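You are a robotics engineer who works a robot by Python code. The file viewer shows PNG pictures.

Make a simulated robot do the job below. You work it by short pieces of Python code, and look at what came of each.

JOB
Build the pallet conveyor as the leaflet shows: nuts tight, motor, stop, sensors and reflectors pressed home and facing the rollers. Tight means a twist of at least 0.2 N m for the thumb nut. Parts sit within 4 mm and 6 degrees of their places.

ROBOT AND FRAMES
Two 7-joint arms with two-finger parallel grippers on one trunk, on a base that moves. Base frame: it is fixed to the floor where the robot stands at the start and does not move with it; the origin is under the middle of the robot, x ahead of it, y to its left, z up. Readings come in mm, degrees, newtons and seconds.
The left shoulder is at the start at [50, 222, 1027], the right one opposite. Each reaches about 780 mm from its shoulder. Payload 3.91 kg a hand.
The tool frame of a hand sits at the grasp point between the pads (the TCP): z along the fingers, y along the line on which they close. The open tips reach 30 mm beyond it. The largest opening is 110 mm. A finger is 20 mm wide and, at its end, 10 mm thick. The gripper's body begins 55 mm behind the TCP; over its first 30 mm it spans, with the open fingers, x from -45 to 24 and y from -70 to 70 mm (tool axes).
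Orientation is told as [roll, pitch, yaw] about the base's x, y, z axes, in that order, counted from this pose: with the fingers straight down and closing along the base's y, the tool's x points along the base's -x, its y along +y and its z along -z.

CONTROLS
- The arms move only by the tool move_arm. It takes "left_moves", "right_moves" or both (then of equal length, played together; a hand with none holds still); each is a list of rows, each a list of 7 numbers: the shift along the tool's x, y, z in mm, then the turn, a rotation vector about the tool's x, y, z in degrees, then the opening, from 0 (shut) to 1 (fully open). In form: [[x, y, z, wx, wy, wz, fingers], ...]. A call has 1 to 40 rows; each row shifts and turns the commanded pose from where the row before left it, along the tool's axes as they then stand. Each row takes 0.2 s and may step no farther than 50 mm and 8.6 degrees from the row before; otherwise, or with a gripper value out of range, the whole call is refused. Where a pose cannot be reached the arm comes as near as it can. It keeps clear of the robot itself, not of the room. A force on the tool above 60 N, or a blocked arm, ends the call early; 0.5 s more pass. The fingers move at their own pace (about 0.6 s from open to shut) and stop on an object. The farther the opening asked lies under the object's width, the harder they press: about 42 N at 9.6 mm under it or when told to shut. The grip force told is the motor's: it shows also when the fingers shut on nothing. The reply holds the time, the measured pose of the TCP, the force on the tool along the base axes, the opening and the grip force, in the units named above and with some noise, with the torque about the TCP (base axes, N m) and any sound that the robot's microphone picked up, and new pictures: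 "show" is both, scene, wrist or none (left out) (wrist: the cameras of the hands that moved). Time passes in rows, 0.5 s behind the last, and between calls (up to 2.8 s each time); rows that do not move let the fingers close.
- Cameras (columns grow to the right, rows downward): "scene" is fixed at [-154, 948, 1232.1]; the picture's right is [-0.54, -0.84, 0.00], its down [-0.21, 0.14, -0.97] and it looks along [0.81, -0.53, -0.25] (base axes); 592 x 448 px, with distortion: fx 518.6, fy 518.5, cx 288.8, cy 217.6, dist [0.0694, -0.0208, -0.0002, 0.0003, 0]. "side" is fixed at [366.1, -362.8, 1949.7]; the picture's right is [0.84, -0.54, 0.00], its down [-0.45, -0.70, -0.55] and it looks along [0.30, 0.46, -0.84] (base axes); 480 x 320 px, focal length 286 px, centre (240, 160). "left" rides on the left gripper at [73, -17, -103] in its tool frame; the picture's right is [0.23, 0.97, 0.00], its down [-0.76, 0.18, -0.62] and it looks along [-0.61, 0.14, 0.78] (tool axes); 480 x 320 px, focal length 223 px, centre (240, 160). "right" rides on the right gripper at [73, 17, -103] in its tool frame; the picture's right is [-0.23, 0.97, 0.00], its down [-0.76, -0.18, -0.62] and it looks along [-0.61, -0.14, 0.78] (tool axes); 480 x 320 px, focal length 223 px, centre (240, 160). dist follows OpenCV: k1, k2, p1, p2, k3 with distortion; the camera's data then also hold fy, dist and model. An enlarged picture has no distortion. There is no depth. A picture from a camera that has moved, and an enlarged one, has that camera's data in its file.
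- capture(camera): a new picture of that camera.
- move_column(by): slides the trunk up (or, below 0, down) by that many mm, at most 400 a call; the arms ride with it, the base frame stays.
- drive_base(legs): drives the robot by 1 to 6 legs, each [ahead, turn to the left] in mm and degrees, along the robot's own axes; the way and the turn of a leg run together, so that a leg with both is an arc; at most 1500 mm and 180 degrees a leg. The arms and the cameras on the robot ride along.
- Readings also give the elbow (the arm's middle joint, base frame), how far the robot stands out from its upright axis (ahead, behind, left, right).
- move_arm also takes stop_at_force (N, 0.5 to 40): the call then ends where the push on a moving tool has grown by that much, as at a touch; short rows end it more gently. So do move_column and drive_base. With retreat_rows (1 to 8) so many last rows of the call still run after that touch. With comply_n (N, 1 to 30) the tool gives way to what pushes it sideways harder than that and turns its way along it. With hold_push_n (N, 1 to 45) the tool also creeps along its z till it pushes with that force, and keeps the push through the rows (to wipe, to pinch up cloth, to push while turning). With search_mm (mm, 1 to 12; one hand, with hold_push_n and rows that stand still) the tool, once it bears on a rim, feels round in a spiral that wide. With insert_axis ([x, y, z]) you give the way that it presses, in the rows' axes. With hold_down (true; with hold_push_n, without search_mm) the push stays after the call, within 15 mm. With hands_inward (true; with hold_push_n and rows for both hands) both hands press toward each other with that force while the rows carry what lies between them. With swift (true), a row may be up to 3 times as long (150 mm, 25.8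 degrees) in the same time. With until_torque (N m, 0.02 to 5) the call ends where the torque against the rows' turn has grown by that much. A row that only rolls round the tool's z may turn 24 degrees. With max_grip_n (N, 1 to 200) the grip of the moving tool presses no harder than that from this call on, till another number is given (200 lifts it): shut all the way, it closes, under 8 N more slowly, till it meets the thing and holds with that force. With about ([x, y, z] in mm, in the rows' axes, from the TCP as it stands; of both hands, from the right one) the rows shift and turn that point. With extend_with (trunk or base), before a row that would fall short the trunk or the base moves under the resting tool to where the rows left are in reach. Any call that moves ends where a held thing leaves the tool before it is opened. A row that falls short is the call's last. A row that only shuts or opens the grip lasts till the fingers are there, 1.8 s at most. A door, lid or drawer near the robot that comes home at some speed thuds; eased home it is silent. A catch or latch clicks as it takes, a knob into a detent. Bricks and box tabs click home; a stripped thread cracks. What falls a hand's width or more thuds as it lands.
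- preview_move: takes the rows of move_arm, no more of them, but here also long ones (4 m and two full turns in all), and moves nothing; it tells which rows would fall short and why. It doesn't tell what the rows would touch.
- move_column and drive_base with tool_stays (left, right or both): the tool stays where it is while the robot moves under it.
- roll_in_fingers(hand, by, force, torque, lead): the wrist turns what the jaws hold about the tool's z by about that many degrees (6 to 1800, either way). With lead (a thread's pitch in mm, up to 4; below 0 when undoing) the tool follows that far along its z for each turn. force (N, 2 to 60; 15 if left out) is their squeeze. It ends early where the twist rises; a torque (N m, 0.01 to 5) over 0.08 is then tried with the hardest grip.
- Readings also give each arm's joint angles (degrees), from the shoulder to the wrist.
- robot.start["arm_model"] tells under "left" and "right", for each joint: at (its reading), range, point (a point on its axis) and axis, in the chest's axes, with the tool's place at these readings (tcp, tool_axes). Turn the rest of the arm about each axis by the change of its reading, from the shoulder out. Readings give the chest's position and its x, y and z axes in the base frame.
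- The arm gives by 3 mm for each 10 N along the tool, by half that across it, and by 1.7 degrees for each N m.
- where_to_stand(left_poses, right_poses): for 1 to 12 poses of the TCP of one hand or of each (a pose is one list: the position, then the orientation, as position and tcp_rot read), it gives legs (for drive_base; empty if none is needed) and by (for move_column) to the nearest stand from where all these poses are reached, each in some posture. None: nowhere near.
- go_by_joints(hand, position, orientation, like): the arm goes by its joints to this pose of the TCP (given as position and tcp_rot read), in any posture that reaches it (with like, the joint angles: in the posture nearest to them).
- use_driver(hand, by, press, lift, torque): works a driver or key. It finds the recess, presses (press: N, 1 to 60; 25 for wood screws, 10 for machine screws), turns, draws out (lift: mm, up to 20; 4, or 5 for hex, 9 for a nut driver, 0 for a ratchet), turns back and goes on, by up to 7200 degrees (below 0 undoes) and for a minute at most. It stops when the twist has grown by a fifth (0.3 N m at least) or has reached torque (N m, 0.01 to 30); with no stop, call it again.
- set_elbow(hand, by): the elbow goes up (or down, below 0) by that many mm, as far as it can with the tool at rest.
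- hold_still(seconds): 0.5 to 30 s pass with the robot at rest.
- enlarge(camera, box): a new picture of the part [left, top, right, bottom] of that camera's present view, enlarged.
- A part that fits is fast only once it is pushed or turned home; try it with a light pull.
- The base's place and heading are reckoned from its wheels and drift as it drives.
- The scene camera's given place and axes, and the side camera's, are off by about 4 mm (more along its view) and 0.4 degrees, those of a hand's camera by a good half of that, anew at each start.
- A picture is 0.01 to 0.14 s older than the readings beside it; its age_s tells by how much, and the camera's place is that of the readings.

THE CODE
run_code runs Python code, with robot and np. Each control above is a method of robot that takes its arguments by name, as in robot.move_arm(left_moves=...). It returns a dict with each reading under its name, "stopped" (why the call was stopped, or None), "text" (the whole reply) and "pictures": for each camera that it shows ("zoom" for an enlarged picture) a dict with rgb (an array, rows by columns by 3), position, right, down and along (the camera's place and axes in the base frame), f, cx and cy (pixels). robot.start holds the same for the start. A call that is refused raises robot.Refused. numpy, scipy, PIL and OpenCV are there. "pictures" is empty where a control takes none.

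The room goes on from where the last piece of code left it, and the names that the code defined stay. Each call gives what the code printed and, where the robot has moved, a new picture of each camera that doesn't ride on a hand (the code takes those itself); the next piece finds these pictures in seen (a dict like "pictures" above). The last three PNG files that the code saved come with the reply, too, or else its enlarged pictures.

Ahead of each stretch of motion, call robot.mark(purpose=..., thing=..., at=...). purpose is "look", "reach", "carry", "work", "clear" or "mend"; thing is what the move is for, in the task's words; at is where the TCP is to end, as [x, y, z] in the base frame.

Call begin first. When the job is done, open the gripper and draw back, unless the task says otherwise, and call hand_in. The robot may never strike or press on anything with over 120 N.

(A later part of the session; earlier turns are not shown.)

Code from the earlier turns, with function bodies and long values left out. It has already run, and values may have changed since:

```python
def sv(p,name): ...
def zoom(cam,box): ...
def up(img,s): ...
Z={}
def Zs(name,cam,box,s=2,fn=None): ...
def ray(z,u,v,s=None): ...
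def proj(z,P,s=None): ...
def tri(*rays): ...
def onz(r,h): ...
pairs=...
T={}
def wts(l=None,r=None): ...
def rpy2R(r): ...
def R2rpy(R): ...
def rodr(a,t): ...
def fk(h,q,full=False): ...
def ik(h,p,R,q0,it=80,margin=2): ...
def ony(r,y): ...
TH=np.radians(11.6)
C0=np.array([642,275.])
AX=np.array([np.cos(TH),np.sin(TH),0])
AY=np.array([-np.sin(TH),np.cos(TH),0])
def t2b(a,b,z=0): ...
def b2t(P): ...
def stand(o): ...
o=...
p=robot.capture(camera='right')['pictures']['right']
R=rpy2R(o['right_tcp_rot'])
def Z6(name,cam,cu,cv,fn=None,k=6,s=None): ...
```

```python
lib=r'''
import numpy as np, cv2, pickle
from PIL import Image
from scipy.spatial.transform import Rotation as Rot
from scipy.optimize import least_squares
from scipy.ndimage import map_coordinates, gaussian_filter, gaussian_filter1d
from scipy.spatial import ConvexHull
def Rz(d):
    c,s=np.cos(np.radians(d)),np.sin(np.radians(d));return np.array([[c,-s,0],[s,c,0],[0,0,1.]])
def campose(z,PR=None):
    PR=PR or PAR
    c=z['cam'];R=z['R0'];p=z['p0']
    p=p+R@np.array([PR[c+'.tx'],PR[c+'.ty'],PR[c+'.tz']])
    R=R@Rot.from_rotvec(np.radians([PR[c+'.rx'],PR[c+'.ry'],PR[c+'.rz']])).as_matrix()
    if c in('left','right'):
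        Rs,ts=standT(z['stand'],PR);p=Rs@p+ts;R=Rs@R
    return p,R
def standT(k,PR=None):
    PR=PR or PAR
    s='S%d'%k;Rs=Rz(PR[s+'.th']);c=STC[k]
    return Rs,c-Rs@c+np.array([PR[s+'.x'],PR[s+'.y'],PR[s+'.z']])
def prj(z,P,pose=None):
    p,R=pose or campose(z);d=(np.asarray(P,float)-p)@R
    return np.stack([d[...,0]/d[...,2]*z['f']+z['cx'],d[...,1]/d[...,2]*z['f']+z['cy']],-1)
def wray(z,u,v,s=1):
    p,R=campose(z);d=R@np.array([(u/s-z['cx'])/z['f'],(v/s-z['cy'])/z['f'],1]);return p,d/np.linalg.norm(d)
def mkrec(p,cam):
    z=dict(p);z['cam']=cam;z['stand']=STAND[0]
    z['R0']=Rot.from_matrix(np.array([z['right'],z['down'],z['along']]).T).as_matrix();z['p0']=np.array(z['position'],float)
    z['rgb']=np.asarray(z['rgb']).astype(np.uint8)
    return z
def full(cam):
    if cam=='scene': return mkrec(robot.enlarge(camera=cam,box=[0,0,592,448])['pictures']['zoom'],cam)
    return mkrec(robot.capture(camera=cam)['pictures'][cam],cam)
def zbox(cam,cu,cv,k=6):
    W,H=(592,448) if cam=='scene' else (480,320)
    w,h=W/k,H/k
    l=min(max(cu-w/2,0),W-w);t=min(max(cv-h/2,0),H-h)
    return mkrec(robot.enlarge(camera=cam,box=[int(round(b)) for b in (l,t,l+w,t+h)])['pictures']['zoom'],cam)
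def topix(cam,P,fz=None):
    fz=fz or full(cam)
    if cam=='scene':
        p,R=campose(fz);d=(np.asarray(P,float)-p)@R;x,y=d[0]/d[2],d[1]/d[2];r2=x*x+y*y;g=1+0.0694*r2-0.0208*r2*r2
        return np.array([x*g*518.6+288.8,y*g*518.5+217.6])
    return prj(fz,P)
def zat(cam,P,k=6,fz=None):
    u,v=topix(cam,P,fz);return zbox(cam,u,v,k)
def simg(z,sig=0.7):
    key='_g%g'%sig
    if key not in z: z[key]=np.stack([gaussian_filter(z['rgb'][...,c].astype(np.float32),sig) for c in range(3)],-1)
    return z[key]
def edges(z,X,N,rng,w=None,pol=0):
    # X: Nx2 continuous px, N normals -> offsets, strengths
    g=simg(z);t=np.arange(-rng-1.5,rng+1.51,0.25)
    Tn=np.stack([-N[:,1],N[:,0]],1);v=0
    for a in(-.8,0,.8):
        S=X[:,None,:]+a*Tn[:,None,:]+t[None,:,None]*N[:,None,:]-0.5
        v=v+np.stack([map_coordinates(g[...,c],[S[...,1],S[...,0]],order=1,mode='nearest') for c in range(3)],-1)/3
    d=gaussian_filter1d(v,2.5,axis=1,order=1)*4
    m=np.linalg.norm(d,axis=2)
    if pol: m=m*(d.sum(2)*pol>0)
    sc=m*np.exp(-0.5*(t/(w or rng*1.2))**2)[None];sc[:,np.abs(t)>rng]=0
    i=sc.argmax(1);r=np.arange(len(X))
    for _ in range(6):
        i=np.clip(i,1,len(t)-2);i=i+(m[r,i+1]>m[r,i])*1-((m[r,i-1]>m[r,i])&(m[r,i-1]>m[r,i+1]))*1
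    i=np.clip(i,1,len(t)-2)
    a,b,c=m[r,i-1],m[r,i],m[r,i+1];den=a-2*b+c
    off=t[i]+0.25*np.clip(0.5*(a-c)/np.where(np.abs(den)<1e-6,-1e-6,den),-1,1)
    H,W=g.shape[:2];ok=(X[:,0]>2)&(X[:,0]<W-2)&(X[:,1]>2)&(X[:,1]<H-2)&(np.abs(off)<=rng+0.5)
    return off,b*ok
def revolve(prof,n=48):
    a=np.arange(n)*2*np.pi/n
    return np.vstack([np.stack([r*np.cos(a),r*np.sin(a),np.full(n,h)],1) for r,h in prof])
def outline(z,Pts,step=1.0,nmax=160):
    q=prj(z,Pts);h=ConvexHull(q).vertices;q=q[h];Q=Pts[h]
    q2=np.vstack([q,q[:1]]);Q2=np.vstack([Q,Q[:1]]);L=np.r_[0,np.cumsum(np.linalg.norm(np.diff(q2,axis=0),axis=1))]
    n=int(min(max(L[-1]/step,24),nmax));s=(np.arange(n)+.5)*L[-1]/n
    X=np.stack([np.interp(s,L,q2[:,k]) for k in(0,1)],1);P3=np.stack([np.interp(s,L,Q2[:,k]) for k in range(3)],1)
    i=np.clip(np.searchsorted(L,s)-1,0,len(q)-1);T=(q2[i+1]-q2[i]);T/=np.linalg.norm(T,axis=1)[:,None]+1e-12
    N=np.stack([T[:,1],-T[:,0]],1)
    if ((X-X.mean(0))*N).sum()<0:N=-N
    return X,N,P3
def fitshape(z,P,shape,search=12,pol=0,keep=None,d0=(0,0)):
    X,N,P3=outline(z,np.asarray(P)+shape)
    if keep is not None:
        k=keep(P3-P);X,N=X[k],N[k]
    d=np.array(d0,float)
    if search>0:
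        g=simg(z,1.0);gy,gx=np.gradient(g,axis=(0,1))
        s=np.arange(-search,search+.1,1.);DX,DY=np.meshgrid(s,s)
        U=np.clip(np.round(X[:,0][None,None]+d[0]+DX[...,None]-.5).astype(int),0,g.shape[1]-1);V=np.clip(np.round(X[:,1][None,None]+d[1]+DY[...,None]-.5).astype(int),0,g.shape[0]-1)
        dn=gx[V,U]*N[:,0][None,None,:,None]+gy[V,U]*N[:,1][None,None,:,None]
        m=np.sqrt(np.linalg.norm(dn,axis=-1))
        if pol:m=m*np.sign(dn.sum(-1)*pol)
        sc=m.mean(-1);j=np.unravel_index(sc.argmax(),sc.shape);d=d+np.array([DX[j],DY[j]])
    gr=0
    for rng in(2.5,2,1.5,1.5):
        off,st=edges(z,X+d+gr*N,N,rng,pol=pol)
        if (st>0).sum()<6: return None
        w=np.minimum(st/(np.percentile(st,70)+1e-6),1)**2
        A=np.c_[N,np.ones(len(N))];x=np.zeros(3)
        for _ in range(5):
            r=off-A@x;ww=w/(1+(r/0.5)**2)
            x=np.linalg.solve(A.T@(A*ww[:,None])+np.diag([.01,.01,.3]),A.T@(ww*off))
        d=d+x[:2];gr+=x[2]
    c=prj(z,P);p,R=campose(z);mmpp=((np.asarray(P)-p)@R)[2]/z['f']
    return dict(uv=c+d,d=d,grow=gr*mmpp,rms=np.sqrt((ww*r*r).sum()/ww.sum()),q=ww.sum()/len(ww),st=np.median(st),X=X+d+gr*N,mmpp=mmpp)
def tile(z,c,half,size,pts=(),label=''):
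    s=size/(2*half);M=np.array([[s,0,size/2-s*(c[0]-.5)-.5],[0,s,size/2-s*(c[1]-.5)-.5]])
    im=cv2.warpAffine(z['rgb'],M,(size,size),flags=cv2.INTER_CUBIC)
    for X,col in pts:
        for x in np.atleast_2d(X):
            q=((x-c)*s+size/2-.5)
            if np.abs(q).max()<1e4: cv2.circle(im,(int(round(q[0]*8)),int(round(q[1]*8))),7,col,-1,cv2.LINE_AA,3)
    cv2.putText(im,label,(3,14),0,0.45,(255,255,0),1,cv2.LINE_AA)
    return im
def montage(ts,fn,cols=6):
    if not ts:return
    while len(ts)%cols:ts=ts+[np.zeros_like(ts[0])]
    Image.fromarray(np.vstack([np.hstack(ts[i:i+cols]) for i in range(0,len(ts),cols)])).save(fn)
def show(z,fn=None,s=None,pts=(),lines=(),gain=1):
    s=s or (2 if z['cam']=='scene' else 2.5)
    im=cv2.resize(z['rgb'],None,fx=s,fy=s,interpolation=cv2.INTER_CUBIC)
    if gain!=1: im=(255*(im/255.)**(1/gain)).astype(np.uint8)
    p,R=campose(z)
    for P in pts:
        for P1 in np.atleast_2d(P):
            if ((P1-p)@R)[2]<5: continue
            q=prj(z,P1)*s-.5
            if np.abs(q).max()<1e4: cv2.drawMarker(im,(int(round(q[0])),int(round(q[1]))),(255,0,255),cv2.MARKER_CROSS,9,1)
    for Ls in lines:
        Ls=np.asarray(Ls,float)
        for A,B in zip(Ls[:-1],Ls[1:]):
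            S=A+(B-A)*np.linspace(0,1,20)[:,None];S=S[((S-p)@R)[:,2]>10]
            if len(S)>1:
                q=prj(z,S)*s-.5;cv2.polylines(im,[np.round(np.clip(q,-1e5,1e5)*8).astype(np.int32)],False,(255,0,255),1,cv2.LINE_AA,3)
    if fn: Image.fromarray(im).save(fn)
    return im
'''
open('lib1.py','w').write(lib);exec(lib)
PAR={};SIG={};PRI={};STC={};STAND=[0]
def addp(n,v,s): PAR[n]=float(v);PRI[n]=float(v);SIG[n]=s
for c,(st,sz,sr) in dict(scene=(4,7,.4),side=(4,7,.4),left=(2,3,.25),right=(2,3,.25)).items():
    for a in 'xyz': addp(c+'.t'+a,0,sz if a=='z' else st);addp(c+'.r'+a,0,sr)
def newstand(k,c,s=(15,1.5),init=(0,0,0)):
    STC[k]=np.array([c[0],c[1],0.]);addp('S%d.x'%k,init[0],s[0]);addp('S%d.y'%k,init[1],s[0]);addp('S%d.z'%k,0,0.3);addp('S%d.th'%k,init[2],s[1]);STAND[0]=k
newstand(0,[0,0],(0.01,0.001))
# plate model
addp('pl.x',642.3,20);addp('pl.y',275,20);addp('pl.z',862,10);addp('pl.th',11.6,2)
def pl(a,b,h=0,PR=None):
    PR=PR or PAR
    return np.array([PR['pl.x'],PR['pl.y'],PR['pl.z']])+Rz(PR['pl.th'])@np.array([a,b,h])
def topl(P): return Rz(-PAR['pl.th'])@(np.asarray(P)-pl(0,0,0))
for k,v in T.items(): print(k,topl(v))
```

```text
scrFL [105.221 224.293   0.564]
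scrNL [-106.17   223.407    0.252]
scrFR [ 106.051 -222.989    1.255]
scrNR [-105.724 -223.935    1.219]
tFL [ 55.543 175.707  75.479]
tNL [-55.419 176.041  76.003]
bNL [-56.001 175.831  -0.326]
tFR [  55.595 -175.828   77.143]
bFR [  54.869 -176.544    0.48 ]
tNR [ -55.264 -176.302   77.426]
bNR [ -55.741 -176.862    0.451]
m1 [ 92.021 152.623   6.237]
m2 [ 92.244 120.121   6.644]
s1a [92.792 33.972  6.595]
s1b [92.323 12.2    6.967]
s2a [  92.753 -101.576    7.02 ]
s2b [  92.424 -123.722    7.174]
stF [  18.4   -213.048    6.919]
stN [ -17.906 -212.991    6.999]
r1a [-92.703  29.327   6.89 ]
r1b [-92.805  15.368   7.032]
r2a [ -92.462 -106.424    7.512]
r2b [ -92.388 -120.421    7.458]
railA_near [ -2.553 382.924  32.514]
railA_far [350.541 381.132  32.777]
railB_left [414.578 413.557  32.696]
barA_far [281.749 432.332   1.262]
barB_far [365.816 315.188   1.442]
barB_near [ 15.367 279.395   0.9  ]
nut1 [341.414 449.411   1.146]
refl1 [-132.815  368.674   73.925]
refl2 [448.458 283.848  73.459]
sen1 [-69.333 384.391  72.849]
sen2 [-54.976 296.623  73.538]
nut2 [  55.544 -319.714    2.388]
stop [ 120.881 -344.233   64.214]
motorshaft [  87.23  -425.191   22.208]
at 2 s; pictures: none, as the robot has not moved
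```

```python
for n,v,s in [('g.sa',55.5,1),('g.sb',176,1),('g.sh',76.5,2),('g.ca',106,1),('g.cb',224,1),('g.pa',92.5,1),('g.mb',136,1),('g.md',16,.5),('g.s1',22.67,1),('g.s2',-113.3,1),('g.sd',11,.5),('g.rd',7,.5),('g.tb',-213,1),('g.td',18,.5),('g.ra',92.5,1)]: addp(n,v,s)
PT={};SH={};POL={};KEEP={}
S_scr=revolve([(4.5,0),(4.5,1.0)])
S_pin=revolve([(3,0),(3,6.5),(2.6,7.4),(1.5,8)])
S_base=revolve([(3,0),(3,12)])
S_tip=revolve([(3,-12),(3,-0.8),(2.2,0)])
def defpt(n,f,sh,pol=0,keep=None): PT[n]=f;SH[n]=sh;POL[n]=pol;KEEP[n]=keep
for fa,sa in (('F',1),('N',-1)):
    for fb,sb in (('L',1),('R',-1)):
        defpt('scr'+fa+fb,lambda P,sa=sa,sb=sb:pl(sa*P['g.ca'],sb*P['g.cb'],0,P),S_scr,1)
        defpt('b'+fa+fb,lambda P,sa=sa,sb=sb:pl(sa*P['g.sa'],sb*P['g.sb'],0,P),S_base,1,lambda Q:Q[:,2]<11)
        defpt('t'+fa+fb,lambda P,sa=sa,sb=sb:pl(sa*P['g.sa'],sb*P['g.sb'],P['g.sh'],P),S_tip,0,lambda Q:Q[:,2]>-11)
for c,sg in (('a',1),('b',-1)):
    kp=lambda Q:Q[:,2]<6.6
    defpt('m'+c,lambda P,sg=sg:pl(P['g.pa'],P['g.mb']+sg*P['g.md'],0,P),S_pin,1,kp)
    defpt('s1'+c,lambda P,sg=sg:pl(P['g.pa'],P['g.s1']+sg*P['g.sd'],0,P),S_pin,1,kp)
    defpt('s2'+c,lambda P,sg=sg:pl(P['g.pa'],P['g.s2']+sg*P['g.sd'],0,P),S_pin,1,kp)
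    defpt('r1'+c,lambda P,sg=sg:pl(-P['g.ra'],P['g.s1']+sg*P['g.rd'],0,P),S_pin,1,kp)
    defpt('r2'+c,lambda P,sg=sg:pl(-P['g.ra'],P['g.s2']+sg*P['g.rd'],0,P),S_pin,1,kp)
    defpt('st'+c,lambda P,sg=sg:pl(sg*P['g.td'],P['g.tb'],0,P),S_pin,1,kp)
PLATE=list(PT)
OBS=[]
def slim(z): return {k:z[k] for k in ('cam','stand','R0','p0','f','cx','cy')}
VID=[0]
def measure(cam,names,search=12,k=6,fn=None,half=None,cols=6,size=190,d0=(0,0)):
    fz=full(cam);res={};ts=[];VID[0]+=1
    for n in names:
        P=PT[n](PAR);u,v=topix(cam,P,fz);H,W=fz['rgb'].shape[:2]
        p,R=campose(fz)
        if not(2<u<W-2 and 2<v<H-2) or ((P-p)@R)[2]<10:continue
        z=zbox(cam,u,v,k);r=fitshape(z,P,SH[n],search,POL[n],KEEP[n],d0)
        if r is None:continue
        r['z']=z;r['n']=n;r['vid']=VID[0];res[n]=r
        c=r['X'].mean(0);hf=half or max(np.abs(r['X']-c).max()*1.6,12)
        ts.append(tile(z,c,hf,size,[(r['X'][::2],(255,0,255))],'%s q%.2f g%.2f'%(n,r['q'],r['grow'])))
    if fn:montage(ts,fn,cols)
    return res
def summ(res):
    for n,r in res.items(): print(n,'d',np.round(r['d'],1),'mm',np.round(r['d']*r['mmpp'],2),'grow %.2f rms %.2f q %.2f st %.0f'%(r['grow'],r['rms'],r['q'],r['st']))
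def accept(res,skip=(),only=None,sig=0.35):
    for n,r in res.items():
        if n in skip or (only is not None and n not in only):continue
        OBS.append(dict(z=slim(r['z']),n=n,uv=r['uv'],sig=np.hypot(sig,0.08/r['mmpp']),vid=r['vid'],mmpp=r['mmpp']))
def addobs(z,n,u,v,s=1,sig=0.7):
    p,R=campose(z);mmpp=((PT[n](PAR)-p)@R)[2]/z['f']
    OBS.append(dict(z=slim(z),n=n,uv=np.array([u/s,v/s]),sig=sig,vid=-1,mmpp=mmpp))
def BA(free=None,obs=None,verbose=True,cov=False):
    obs=OBS if obs is None else obs
    free=[n for n in PAR if free is None or any(n.startswith(f) for f in free)]
    names=sorted({o['n'] for o in obs});ni=np.array([names.index(o['n']) for o in obs])
    keys={};ki=[]
    for o in obs:
        z=o['z'];key=(z['cam'],z['stand'],tuple(z['p0']),tuple(z['R0'].ravel()))
        if key not in keys:keys[key]=(len(keys),z)
        ki.append(keys[key][0])
    zs=[z for _,z in keys.values()];ki=np.array(ki)
    f=np.array([o['z']['f'] for o in obs]);cc=np.array([[o['z']['cx'],o['z']['cy']] for o in obs]);uv=np.array([o['uv'] for o in obs]);sg=np.array([o['sig'] for o in obs])
    pri=np.array([PRI[n] for n in free]);sig=np.array([SIG[n] for n in free])
    def raw(x):
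        P=dict(PAR);P.update(zip(free,x))
        pts=np.array([PT[n](P) for n in names]);ps=[campose(z,P) for z in zs]
        pp=np.array([a for a,b in ps])[ki];RR=np.array([b for a,b in ps])[ki]
        d=np.einsum('ni,nij->nj',pts[ni]-pp,RR)
        return d[:,:2]/d[:,2:]*f[:,None]+cc-uv
    x=np.array([PAR[n] for n in free])
    for it in range(6):
        r0=raw(x)
        if it in(0,1,3): J=np.stack([(raw(x+1e-4*np.eye(len(x))[j])-r0).ravel()/1e-4 for j in range(len(x))],1)
        e=np.linalg.norm(r0,axis=1)/sg;sc=max(2.5,np.median(e)*2);w=np.repeat(1/sg**2/(1+(e/sc)**2),2)
        H=J.T@(J*w[:,None])+np.diag(1/sig**2);x=x-np.linalg.solve(H,J.T@(w*r0.ravel())+(x-pri)/sig**2)
    PAR.update(zip(free,map(float,x)));r0=raw(x);Cv=np.sqrt(np.diag(np.linalg.inv(H)))
    for o,r in zip(obs,r0):o['r']=r
    BA.sd=dict(zip(free,Cv))
    if verbose:
        for v in sorted({(o['vid'],o['z']['cam']) for o in obs}):
            oo=[o for o in obs if (o['vid'],o['z']['cam'])==v];e=np.array([np.linalg.norm(o['r'])*o['mmpp'] for o in oo]);print('view',v,'n',len(oo),'med mm %.2f'%np.median(e),'mean px',np.round(np.mean([o['r'] for o in oo],0),2),'worst',oo[e.argmax()]['n'],'%.2f'%e.max())
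def pp(*pre):
    for p_ in pre: print(' '.join('%s=%.2f(%.2f)'%(n,PAR[n],BA.sd.get(n,0)) for n in PAR if n.startswith(p_)))
# coarse first
PAR0=dict(PAR)
for k,n in [('scrFL',)*2,('scrNL',)*2,('scrFR',)*2,('scrNR',)*2,('tFL',)*2,('tNL',)*2,('tFR',)*2,('tNR',)*2,('bNL',)*2,('bFR',)*2,('bNR',)*2]:
    a,u,v,b,u2,v2=pairs[k]
    addobs(mkrec(Z[a],'side'),n,u,v,Z[a]['s']);addobs(mkrec(Z[b],'scene'),n,u2,v2,Z[b]['s'])
BA(['scene','side','pl']);pp('scene','side','pl')
OBS.clear()
r1=measure('scene',PLATE,5,fn='a.png',cols=6);r2=measure('side',PLATE,4,fn='b.png',cols=6)
```

```text
view (-1, 'scene') n 11 med mm 0.35 mean px [-0.    0.01] worst scrFL 0.66
view (-1, 'side') n 11 med mm 0.58 mean px [-0.   -0.02] worst scrFR 1.19
scene.tx=0.40(3.59) scene.rx=-0.12(0.10) scene.ty=0.34(3.38) scene.ry=0.01(0.21) scene.tz=1.10(4.84) scene.rz=0.03(0.12)
side.tx=-0.29(3.61) side.rx=0.12(0.19) side.ty=-0.61(3.59) side.ry=0.09(0.20) side.tz=-0.95(4.22) side.rz=-0.04(0.23)
pl.x=643.73(4.49) pl.y=275.73(4.49) pl.z=860.88(3.72) pl.th=11.66(0.22)
at 2 s; pictures: a.png, b.png
```

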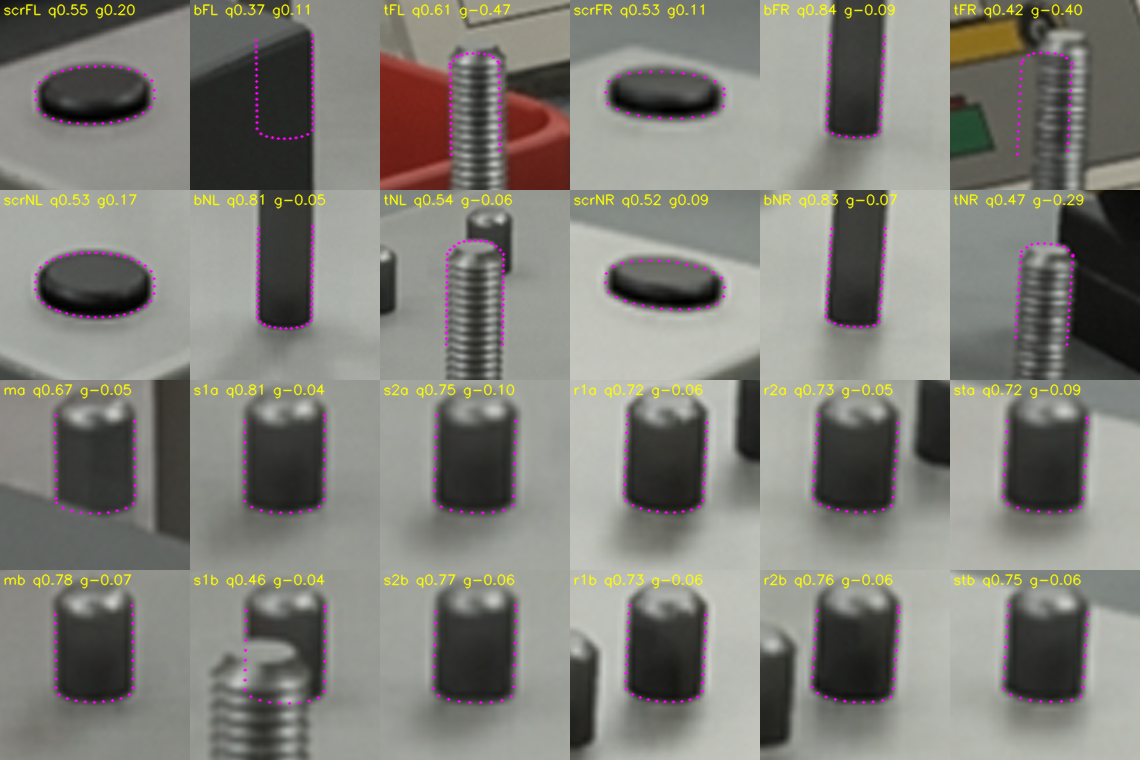

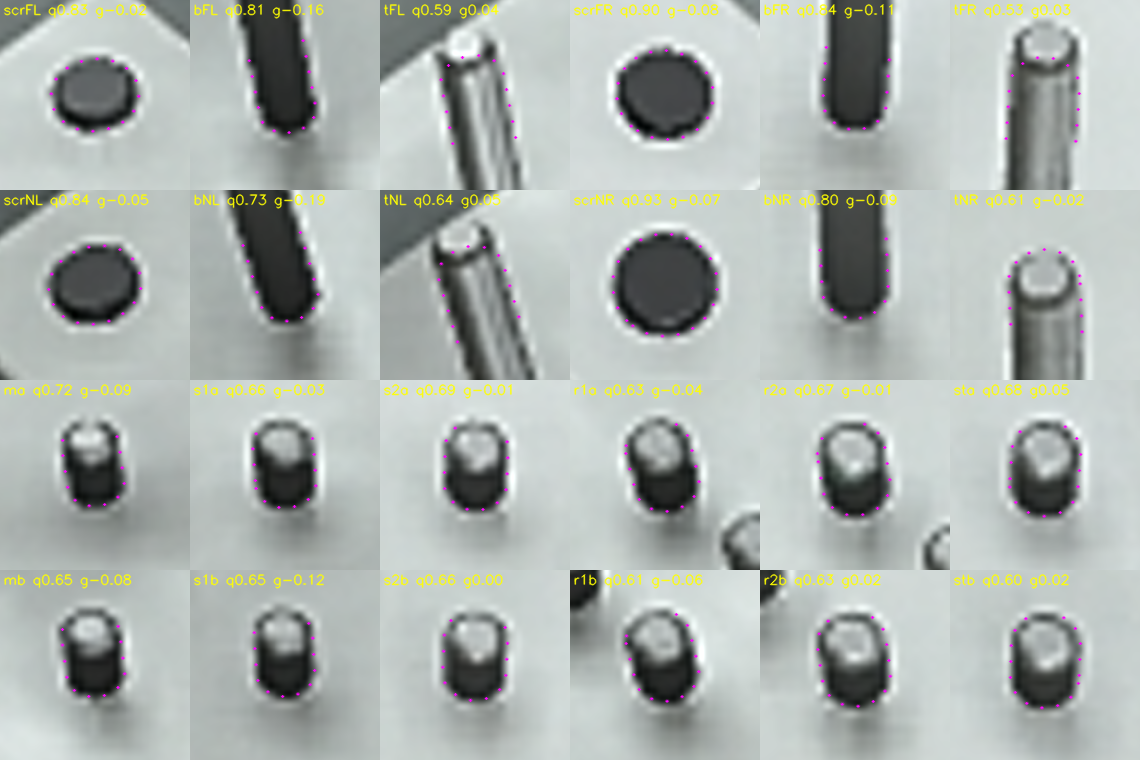

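```python
tips=['tFL','tFR','tNL','tNR']
accept(r1,skip=tips+['bFL','ma']);accept(r2,skip=tips)
BA();pp('scene','side','pl','g')
r3=measure('left',[n for n in PLATE if n not in tips],10,fn='a.png');r4=measure('right',[n for n in PLATE if n not in tips],10,fn='b.png')
summ(r3);summ(r4)
ts=[]
for cam in('scene','side'):
  for n in tips:
    P=PT[n](PAR);z=zat(cam,P);ts.append(tile(z,prj(z,P),16,280,[(prj(z,P+revolve([(2.2,0)],16)),(255,0,255))],n))
montage(ts,'c.png',4)
```

```text
view (1, 'scene') n 18 med mm 0.08 mean px [0.   0.01] worst scrFL 0.21
view (2, 'side') n 20 med mm 0.07 mean px [ 0. -0.] worst scrFR 0.15
scene.tx=0.36(3.51) scene.rx=-0.08(0.02) scene.ty=0.37(3.25) scene.ry=0.07(0.19) scene.tz=0.75(4.55) scene.rz=-0.05(0.06)
side.tx=-0.08(3.59) side.rx=0.09(0.08) side.ty=-0.53(3.34) side.ry=-0.03(0.17) side.tz=-0.53(4.16) side.rz=0.03(0.17)
pl.x=641.17(4.09) pl.y=275.99(4.02) pl.z=861.90(3.44) pl.th=11.70(0.19)
g.sa=55.37(0.16) g.sb=176.21(0.38) g.sh=76.50(2.00) g.ca=105.73(0.28) g.cb=223.54(0.47) g.pa=92.59(0.24) g.mb=136.01(0.34) g.md=16.03(0.19) g.s1=22.74(0.13) g.s2=-113.10(0.26) g.sd=11.08(0.09) g.rd=7.05(0.09) g.tb=-213.41(0.46) g.td=18.13(0.11) g.ra=92.69(0.26)
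scrFL d [-8.9 -9.4] mm [-4.88 -5.16] grow 0.05 rms 0.32 q 0.47 st 0
bFL d [6.2 4.1] mm [3.21 2.12] grow -0.08 rms 0.10 q 0.63 st 78
scrFR d [1.9 4.5] mm [0.99 2.43] grow -0.25 rms 0.45 q 0.39 st 0
bFR d [-4.2 -2.3] mm [-2.15 -1.2 ] grow 0.05 rms 0.29 q 0.45 st 0
scrNL d [-7.2 -4.9] mm [-3.21 -2.2 ] grow -0.02 rms 0.49 q 0.20 st 1
bNL d [6.4 4.1] mm [3.02 1.94] grow -0.09 rms 0.05 q 0.83 st 84
scrNR d [7.1 4.4] mm [3.13 1.94] grow -0.01 rms 0.12 q 0.83 st 108
bNR d [6.8 3.9] mm [3.12 1.78] grow -0.09 rms 0.06 q 0.88 st 85
ma d [ 2.  -7.8] mm [ 1.09 -4.21] grow -0.17 rms 0.37 q 0.43 st 1
s1a d [-9.6 -7. ] mm [-5.09 -3.74] grow 0.06 rms 0.25 q 0.51 st 0
s2a d [-2.   2.5] mm [-1.04  1.33] grow -0.24 rms 0.50 q 0.37 st 0
r1a d [6.3 4.3] mm [2.84 1.95] grow -0.05 rms 0.14 q 0.71 st 87
r2a d [6.3 4.3] mm [2.83 1.93] grow -0.06 rms 0.16 q 0.68 st 101
sta d [-8.6 -4.4] mm [-4.32 -2.19] grow 0.16 rms 0.46 q 0.35 st 0
mb d [7.3 9.3] mm [3.92 5.01] grow 0.22 rms 0.35 q 0.48 st 0
s1b d [11.1  8.4] mm [5.89 4.49] grow -0.54 rms 0.36 q 0.46 st 0
s2b d [  3.7 -11. ] mm [ 1.99 -5.84] grow -0.12 rms 0.46 q 0.31 st 0
r1b d [6.2 4.4] mm [2.81 1.98] grow -0.04 rms 0.15 q 0.71 st 90
r2b d [6.4 4.3] mm [2.82 1.91] grow -0.06 rms 0.14 q 0.75 st 92
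stb d [6.6 3.8] mm [3.14 1.81] grow -0.09 rms 0.08 q 0.59 st 77
scrFR d [9.6 1.5] mm [4.53 0.71] grow -0.12 rms 0.11 q 0.90 st 77
bFR d [10.1  1.1] mm [4.5  0.51] grow -0.19 rms 0.07 q 0.90 st 60
scrNR d [11.3  0.4] mm [4.34 0.17] grow -0.10 rms 0.07 q 0.89 st 86
bNR d [11.3  0.5] mm [4.48 0.19] grow -0.11 rms 0.05 q 0.51 st 58
ma d [ 7.2 -1. ] mm [ 2.81 -0.39] grow -0.49 rms 0.40 q 0.26 st 7
s1a d [12.  2.] mm [4.96 0.82] grow -0.14 rms 0.14 q 0.70 st 68
s2a d [-1.2  7.8] mm [-0.53  3.42] grow -0.85 rms 0.19 q 0.65 st 9
r1a d [14.   1.1] mm [4.72 0.36] grow -0.10 rms 0.19 q 0.60 st 70
r2a d [11.9  0.9] mm [4.34 0.34] grow -0.09 rms 0.20 q 0.66 st 62
sta d [10.1  1. ] mm [4.36 0.41] grow -0.17 rms 0.17 q 0.66 st 60
mb d [12.9  2.2] mm [5.13 0.86] grow -0.16 rms 0.14 q 0.69 st 69
s1b d [11.7  1.9] mm [4.91 0.8 ] grow -0.15 rms 0.15 q 0.73 st 67
s2b d [-5.8  7.3] mm [-2.58  3.26] grow -1.08 rms 0.23 q 0.68 st 11
r1b d [13.9  1. ] mm [4.71 0.33] grow -0.10 rms 0.19 q 0.61 st 75
r2b d [11.2 -9.7] mm [ 4.14 -3.6 ] grow 0.97 rms 0.29 q 0.24 st 0
stb d [10.5  0.8] mm [4.36 0.34] grow -0.14 rms 0.18 q 0.68 st 63
at 2 s; pictures: a.png, b.png, c.png
```

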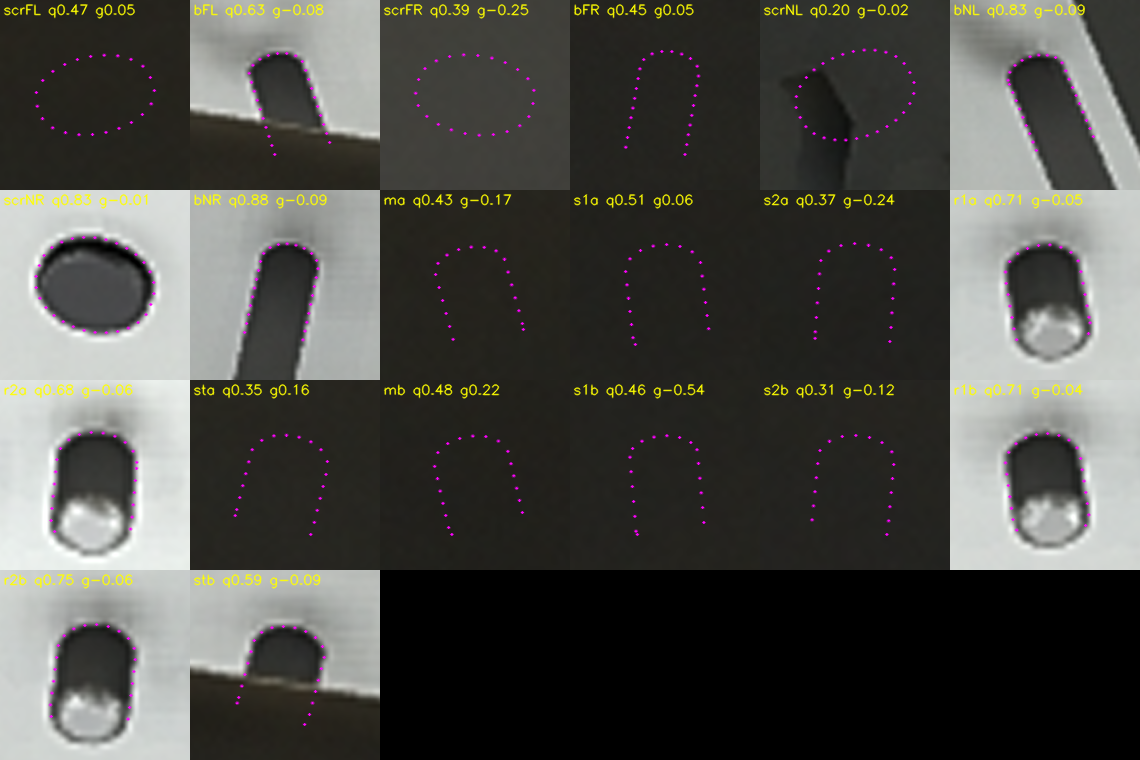

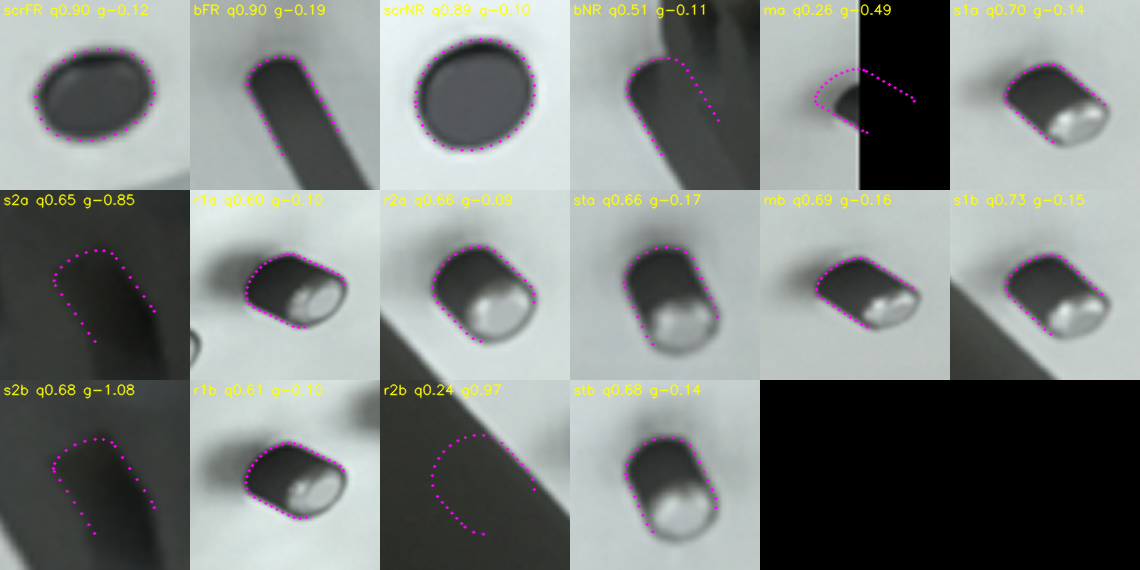

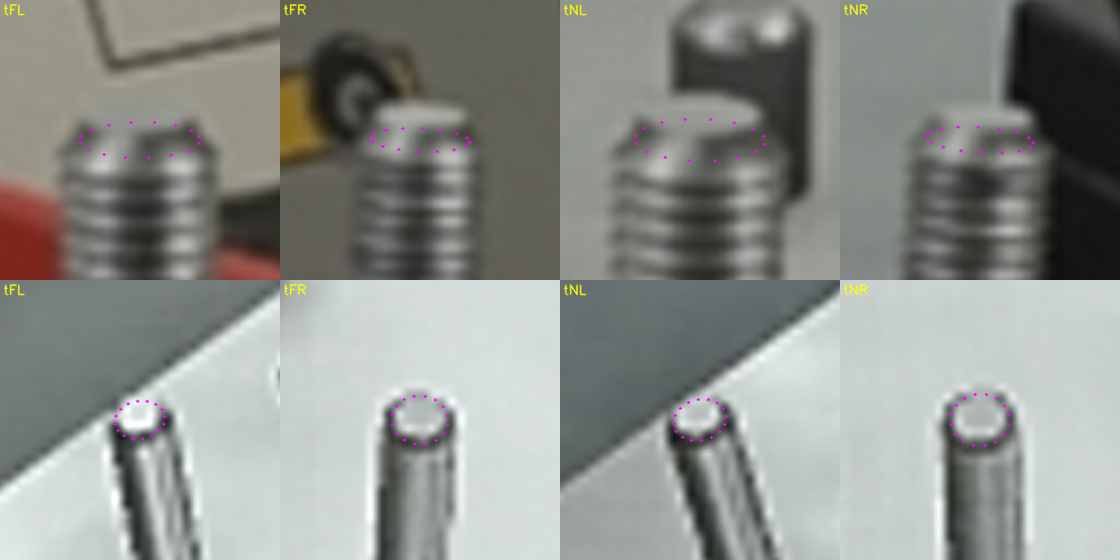

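```python
def good(res,st=35,q=0.5,g=0.35): return [n for n,r in res.items() if r['st']>st and r['q']>q and abs(r['grow'])<g]
accept(r3,only=good(r3));accept(r4,only=good(r4))
PAR['g.sh']=PRI['g.sh']=77.5;SIG['g.sh']=0.3
BA();pp('scene','side','left','right','pl','g')
addp('g.pt',12,3);addp('g.rh',44.5,3);addp('g.bh',13,3)
def ztab(P=None): P=P or PAR; return P['pl.z']-P['g.pt']
S_hole=revolve([(3.5,0)])
def addpart(n,a,b,h,th):
    c=pl(a,b);addp(n+'.x',c[0],10);addp(n+'.y',c[1],10);addp(n+'.th',th+PAR['pl.th'],4)
def part(n,v,P=None):
    P=P or PAR
    return np.array([P[n+'.x'],P[n+'.y'],ztab(P)])+Rz(P[n+'.th'])@np.array(v,float)
addpart('railA',174,382,0,-0.3);addpart('railB',414.5,237.5,0,90);addpart('barA',106,432,0,0);addpart('barB',190.5,297.3,0,5.8)
HOLES=[]
for n,h in (('railA','g.rh'),('railB','g.rh'),('barA','g.bh'),('barB','g.bh')):
    for e,sg in (('p',1),('m',-1)):
        defpt(n+e,lambda P,n=n,sg=sg,h=h:part(n,[sg*P['g.sb'],0,P[h]],P),S_hole,1);HOLES.append(n+e)
r1=measure('scene',HOLES,14,fn='a.png',cols=4);r2=measure('side',HOLES,8,fn='b.png',cols=4)
summ(r1);summ(r2)
```

```text
view (1, 'scene') n 18 med mm 0.09 mean px [0.   0.02] worst scrFL 0.22
view (2, 'side') n 20 med mm 0.07 mean px [ 0. -0.] worst scrFR 0.16
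view (3, 'left') n 9 med mm 0.04 mean px [ 0. -0.] worst bNR 0.07
view (4, 'right') n 12 med mm 0.03 mean px [-0.  0.] worst scrFR 0.11
scene.tx=-0.79(2.45) scene.rx=-0.08(0.02) scene.ty=0.55(1.78) scene.ry=0.03(0.13) scene.tz=0.00(2.62) scene.rz=-0.05(0.04)
side.tx=-0.78(2.34) side.rx=0.10(0.08) side.ty=-1.98(2.13) side.ry=-0.05(0.12) side.tz=1.12(2.45) side.rz=-0.01(0.12)
left.tx=0.49(1.43) left.rx=0.05(0.11) left.ty=-0.71(1.44) left.ry=-0.12(0.11) left.tz=0.11(1.87) left.rz=-0.04(0.10)
right.tx=-0.93(1.41) right.rx=0.09(0.08) right.ty=0.80(1.42) right.ry=-0.07(0.09) right.tz=0.24(1.85) right.rz=-0.13(0.10)
pl.x=641.28(1.92) pl.y=278.27(1.72) pl.z=862.08(1.90) pl.th=11.74(0.13)
g.sa=55.36(0.14) g.sb=176.11(0.36) g.sh=77.50(0.30) g.ca=105.68(0.25) g.cb=223.42(0.45) g.pa=92.59(0.22) g.mb=135.89(0.33) g.md=16.06(0.18) g.s1=22.70(0.11) g.s2=-113.14(0.25) g.sd=11.08(0.07) g.rd=7.04(0.05) g.tb=-213.35(0.43) g.td=18.12(0.09) g.ra=92.62(0.22)
railAp d [ 3.3 -3.3] mm [ 1.13 -1.13] grow -0.09 rms 0.07 q 0.83 st 48
railAm d [ 0.7 -3.7] mm [ 0.19 -0.97] grow -0.09 rms 0.09 q 0.85 st 49
railBp d [ 4.1 -3.6] mm [ 1.43 -1.26] grow -0.09 rms 0.05 q 0.81 st 48
railBm d [ 2.2 -2.7] mm [ 0.93 -1.15] grow -0.09 rms 0.09 q 0.74 st 47
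barAp d [ 2.3 -3.8] mm [ 0.73 -1.2 ] grow -0.05 rms 0.08 q 0.80 st 55
barAm d [-2.8 -3.3] mm [-0.67 -0.78] grow 0.05 rms 0.15 q 0.70 st 52
barBp d [ 2.8 -3.1] mm [ 1.02 -1.13] grow -0.07 rms 0.07 q 0.77 st 54
barBm d [ 0.2 -3.5] mm [ 0.05 -1.03] grow -0.00 rms 0.08 q 0.80 st 57
railAp d [2.  0.1] mm [1.85 0.08] grow -0.35 rms 0.05 q 0.93 st 71
railAm d [ 1.3 -0.3] mm [ 1.04 -0.21] grow -0.29 rms 0.08 q 0.92 st 72
railBp d [2.3 0. ] mm [2.13 0.  ] grow -0.33 rms 0.08 q 0.91 st 66
railBm d [-12.1   6.2] mm [-10.16   5.19] grow 2.03 rms 0.36 q 0.31 st 20
barAp d [ 1.7 -0.3] mm [ 1.56 -0.27] grow -0.10 rms 0.06 q 0.89 st 81
barAm d [1.7 3. ] mm [1.38 2.46] grow 1.19 rms 0.39 q 0.34 st 1
barBp d [ 1.9 -0. ] mm [ 1.71 -0.  ] grow -0.10 rms 0.05 q 0.88 st 73
barBm d [ 0.9 -0.4] mm [ 0.78 -0.34] grow -0.00 rms 0.04 q 0.87 st 78
at 2 s; pictures: a.png, b.png
```

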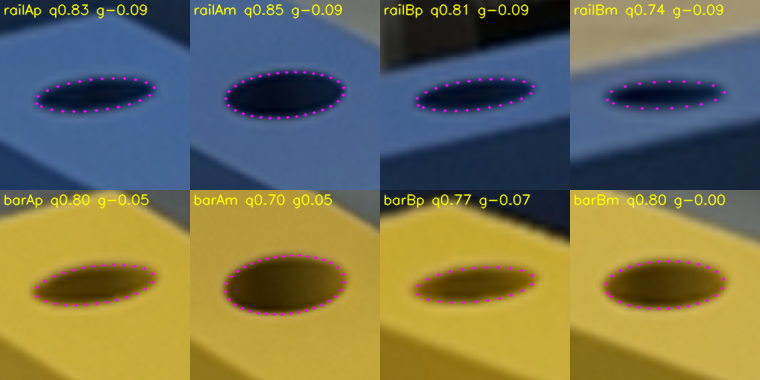

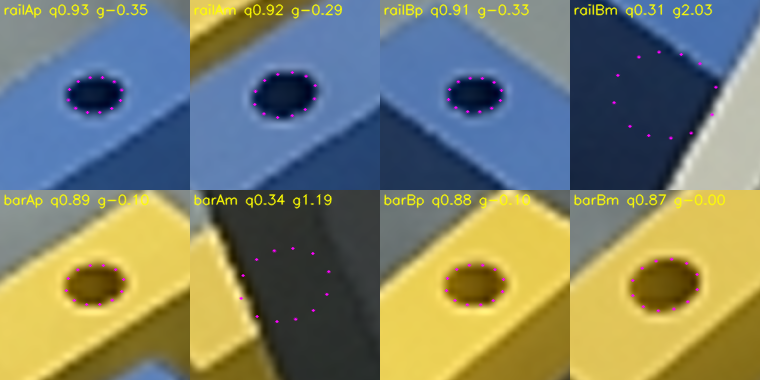

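```python
accept(r1);accept(r2,skip=['railBm','barAm'])
for n,v,s in [('g.rL',190,3),('g.rw',8,1),('g.bL',190,3),('g.bw',8,1)]: addp(n,v,s)
for n,pre,h in (('railA','r','g.rh'),('railB','r','g.rh'),('barA','b','g.bh'),('barB','b','g.bh')):
  for e,sx in (('p',1),('m',-1)):
    for s_,sy in (('l',1),('r',-1)):
      for t_,hz in (('T',1),('B',0)):
        defpt(n+'_'+e+s_+t_,lambda P,n=n,pre=pre,h=h,sx=sx,sy=sy,hz=hz:part(n,[sx*P['g.'+pre+'L'],sy*P['g.'+pre+'w'],hz*P[h]],P),None)
za=mkrec(Z['sc_a'],'scene');zb=mkrec(Z['sc_b'],'scene');zc=mkrec(Z['sc_c'],'scene')
for n,u,v in [('railA_mlT',421,210),('railA_mrT',521,175),('railA_mlB',435,527),('railA_mrB',533,489),('barA_mlT',420,756),('barA_mrT',528,707),('barA_mlB',424,859),('barA_mrB',532,812),('barB_mlT',967,162),('barB_mlB',971,249)]: addobs(za,n,u,v,2)
for n,u,v in [('railB_plT',59,200),('railB_prT',97,221),('railB_plB',87,452),('railB_prB',124,470),('railA_plT',431,223),('railA_prT',521,204),('railA_plB',456,477),('barA_plT',327,583),('barA_prT',426,557),('barA_plB',336,663),('barB_plT',760,292),('barB_prT',840,271)]: addobs(zb,n,u,v,2)
# railB local +y points to -AX: swap check
print([ (o['n'],np.round(prj(o['z'],PT[o['n']](PAR))-o['uv'],1)) for o in OBS if 'railB_' in o['n']])
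for o in OBS:
    if o['n'].startswith('railB_p'): o['n']=o['n'].replace('_pl','_pX').replace('_pr','_pl').replace('_pX','_pr')
BA();pp('pl','g','rail','bar')
def onplane(r,P0,n): o,d=r;return o+d*((P0-o)@n)/(d@n)
def loc(n,P): return Rz(-PAR[n+'.th'])@(P-part(n,[0,0,0]))
nB=Rz(PAR['railB.th'])@[0,1,0];P0=part('railB',[0,PAR['g.rw'],0])
for u,v in [(380,159),(392,168),(400,237),(437,222),(432,160),(444,146),(626,107),(637,116),(645,179),(681,170),(675,106),(686,93)]: print(loc('railB',onplane(wray(zb,u,v,2),P0,nB)))
nB=Rz(PAR['railA.th'])@[0,1,0];P0=part('railA',[0,PAR['g.rw'],0])
for u,v in [(157,74),(166,92),(171,180),(199,196),(196,106),(205,97)]: print(loc('railA',onplane(wray(za,u,v,2),P0,nB)))
```

```text
[('railB_plT', array([17.6, 13.3])), ('railB_prT', array([-20.6,  -7.6])), ('railB_plB', array([17.7, 11.3])), ('railB_prB', array([-19.9,  -9.3]))]
view (-1, 'scene') n 22 med mm 0.19 mean px [-0.15 -0.02] worst railB_prB 0.66
view (1, 'scene') n 18 med mm 0.09 mean px [0.   0.02] worst scrNR 0.22
view (2, 'side') n 20 med mm 0.06 mean px [0. 0.] worst scrFR 0.16
view (3, 'left') n 9 med mm 0.04 mean px [ 0. -0.] worst bNR 0.07
view (4, 'right') n 12 med mm 0.03 mean px [-0.  0.] worst scrFR 0.11
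view (5, 'scene') n 8 med mm 0.06 mean px [ 0.13 -0.02] worst barBp 0.15
view (6, 'side') n 6 med mm 0.08 mean px [-0.   -0.01] worst railAp 0.11
pl.x=640.89(1.66) pl.y=278.45(1.56) pl.z=862.15(1.86) pl.th=11.74(0.12)
g.sa=55.34(0.13) g.sb=176.09(0.34) g.sh=77.50(0.30) g.ca=105.64(0.22) g.cb=223.40(0.43) g.pa=92.55(0.20) g.mb=135.87(0.31) g.md=16.06(0.18) g.s1=22.69(0.10) g.s2=-113.13(0.23) g.sd=11.07(0.07) g.rd=7.04(0.05) g.tb=-213.32(0.41) g.td=18.12(0.09) g.ra=92.57(0.20) g.pt=11.90(0.17) g.rh=44.91(0.14) g.bh=13.56(0.11) g.rL=191.12(0.39) g.rw=7.82(0.09) g.bL=190.90(0.39) g.bw=7.85(0.07)
railA.x=734.50(2.05) railA.y=686.69(1.98) railA.th=11.30(0.13) railB.x=999.75(2.21) railB.y=593.45(2.24) railB.th=101.78(0.13)
barA.x=657.72(2.05) barA.y=722.47(1.95) barA.th=11.49(0.12) barB.x=767.81(1.99) barB.y=607.19(1.94) barB.th=17.37(0.13)
[141.717   7.824  44.815]
[139.767   7.824  42.732]
[139.583   7.824  30.016]
[132.755   7.824  31.201]
[132.551   7.824  42.585]
[130.17    7.824  44.63 ]
[96.379  7.824 44.465]
[94.483  7.824 42.364]
[94.051  7.824 30.402]
[87.138  7.824 30.549]
[87.199  7.824 42.663]
[84.911  7.824 44.621]
[-129.982    7.824   44.717]
[-131.988    7.824   42.723]
[-132.006    7.824   29.92 ]
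[-138.792    7.824   29.767]
[-139.271    7.824   42.952]
[-141.616    7.824   44.974]
at 2 s; pictures: none, as the robot has not moved
```

```python
def brief(o,h=None):
    s='t=%.1f stop=%s'%(o['time'],o['stopped'])
    for k in (('left','right') if h is None else (h,)):
        s+='\n %s p=%s r=%s F=%s T=%s gap=%.1f gf=%.1f\n    q=%s elbow=%s'%(k,o[k+'_position'],o[k+'_tcp_rot'],o.get(k+'_mean force',o[k+'_ft_force']),o[k+'_torque'],o[k+'_finger_gap'],o[k+'_finger_force'],o[k+'_joint angles'],o[k+'_elbow'])
    s+='\n base=%s chest=%s'%(o['robot x, y, heading'],o['chest position'])
    known={'time','trunk travel left (down, up)','robot x, y, heading','stands out','chest position','chest axes'}
    for ln in o['text'].split('\n'):
        k=ln.split(':')[0]
        if k not in known and not (k.startswith(('left_','right_')) and k.split('_',1)[1] in ('position','tcp_rot','ft_force','torque','finger_gap','finger_force','joint angles','elbow','mean force')): s+='\n >> '+ln
    print(s)
robot.mark(purpose='reach',thing='far side rail',at=[1000,593,900])
o=robot.drive_base(legs=[[0,45],[270,0]]);brief(o);print(o['stands out'])
z1=zbox('scene',520,300,2.2);show(z1,'a.png')
z2=zbox('side',100,180,2);show(z2,'b.png')
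```

```text
t=6.4 stop=None
 left p=[274.2, 456.1, 1207.4] r=[-0.3, 0.0, 45.5] F=[-0.7, 0.6, 0.4] T=[0.02, 0.01, 0.0] gap=110.0 gf=0.0
    q=[152.7, 32.7, -91.4, 93.1, -31.4, 115.2, -105.8] elbow=[44.7, 568.5, 1256.4]
 right p=[509.8, 433.3, 1225.4] r=[0.1, 0.0, 45.4] F=[-0.5, 1.0, 0.2] T=[0.0, -0.02, 0.0] gap=110.0 gf=0.0
    q=[149.0, 5.3, -115.5, 50.5, -33.4, 115.2, -135.4] elbow=[500.1, 180.0, 1276.8]
 base=[183.9, 192.9, 45.6] chest=[186.2, 191.8, 1027.2]
[447.0, 293.0, 427.0, 306.0]
at 6 s; pictures: scene, side, a.png, b.png
```

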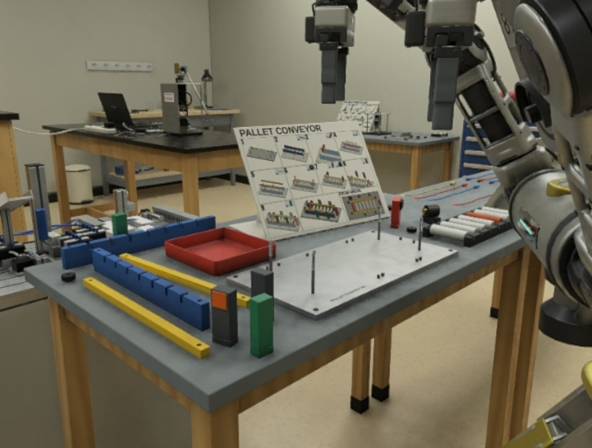

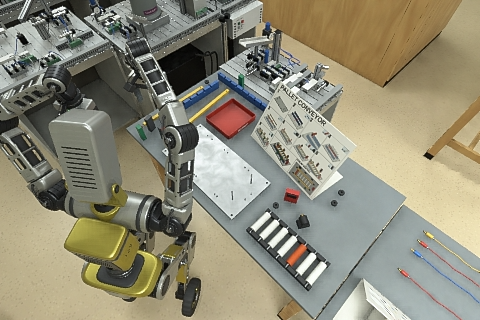

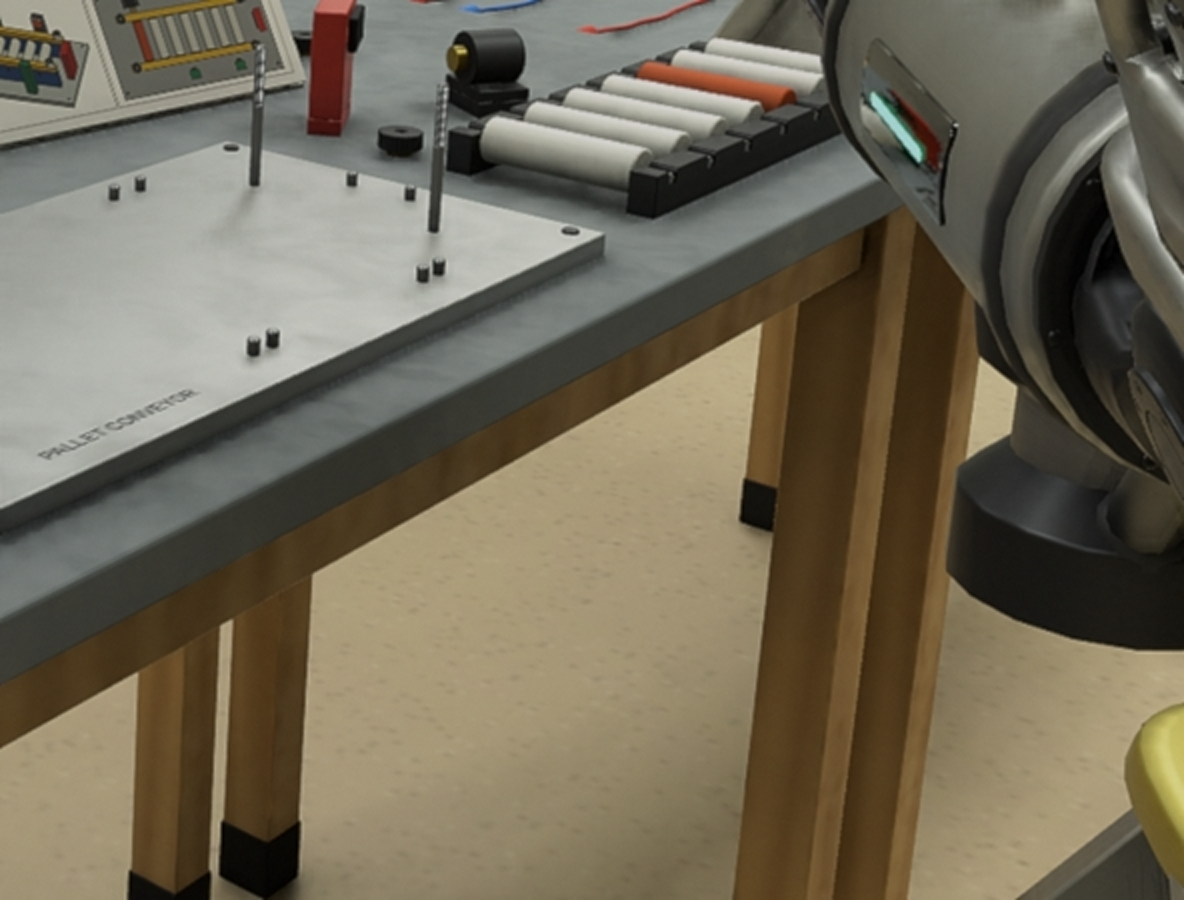

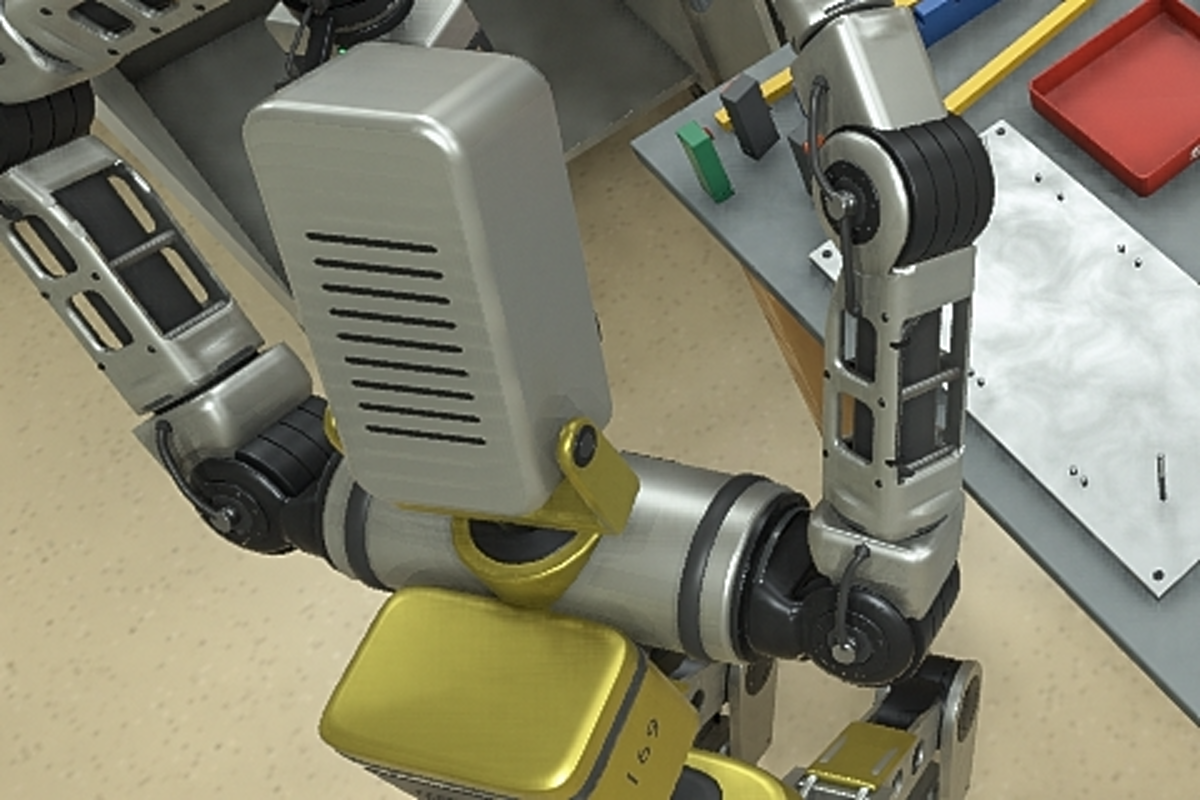

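```python
b=o['robot x, y, heading'];Rb=Rz(b[2]);pb=np.array([b[0],b[1],0])
def onrob(r,y): 
    P=onplane(r,pb+Rb@[0,y,0],Rb@[0,1,0]);return np.round(Rb.T@(P-pb))
for n,(u,v),y in [('puck front bottom',(947,570),0),('puck front top',(958,470),0),('pelvis front',(1128,770),0),('pelvis front',(1128,770),100),('pelvis top',(1160,712),0),('pelvis top',(1160,712),100),('chest',(830,60),-130)]: print(n,y,onrob(wray(z1,u,v,2),y))
z3=zbox('side',150,255,3);show(z3,'a.png')
z4=zbox('scene',540,400,3);show(z4,'b.png')
```

```text
puck front bottom 0 [ 84.   0. 876.]
puck front top 0 [ 84.  -0. 913.]
pelvis front 0 [ 19.  -0. 808.]
pelvis front 100 [ 56. 100. 863.]
pelvis top 0 [ 12.  -0. 831.]
pelvis top 100 [ 50. 100. 883.]
chest -130 [ 111. -130. 1020.]
at 6 s; pictures: a.png, b.png
```

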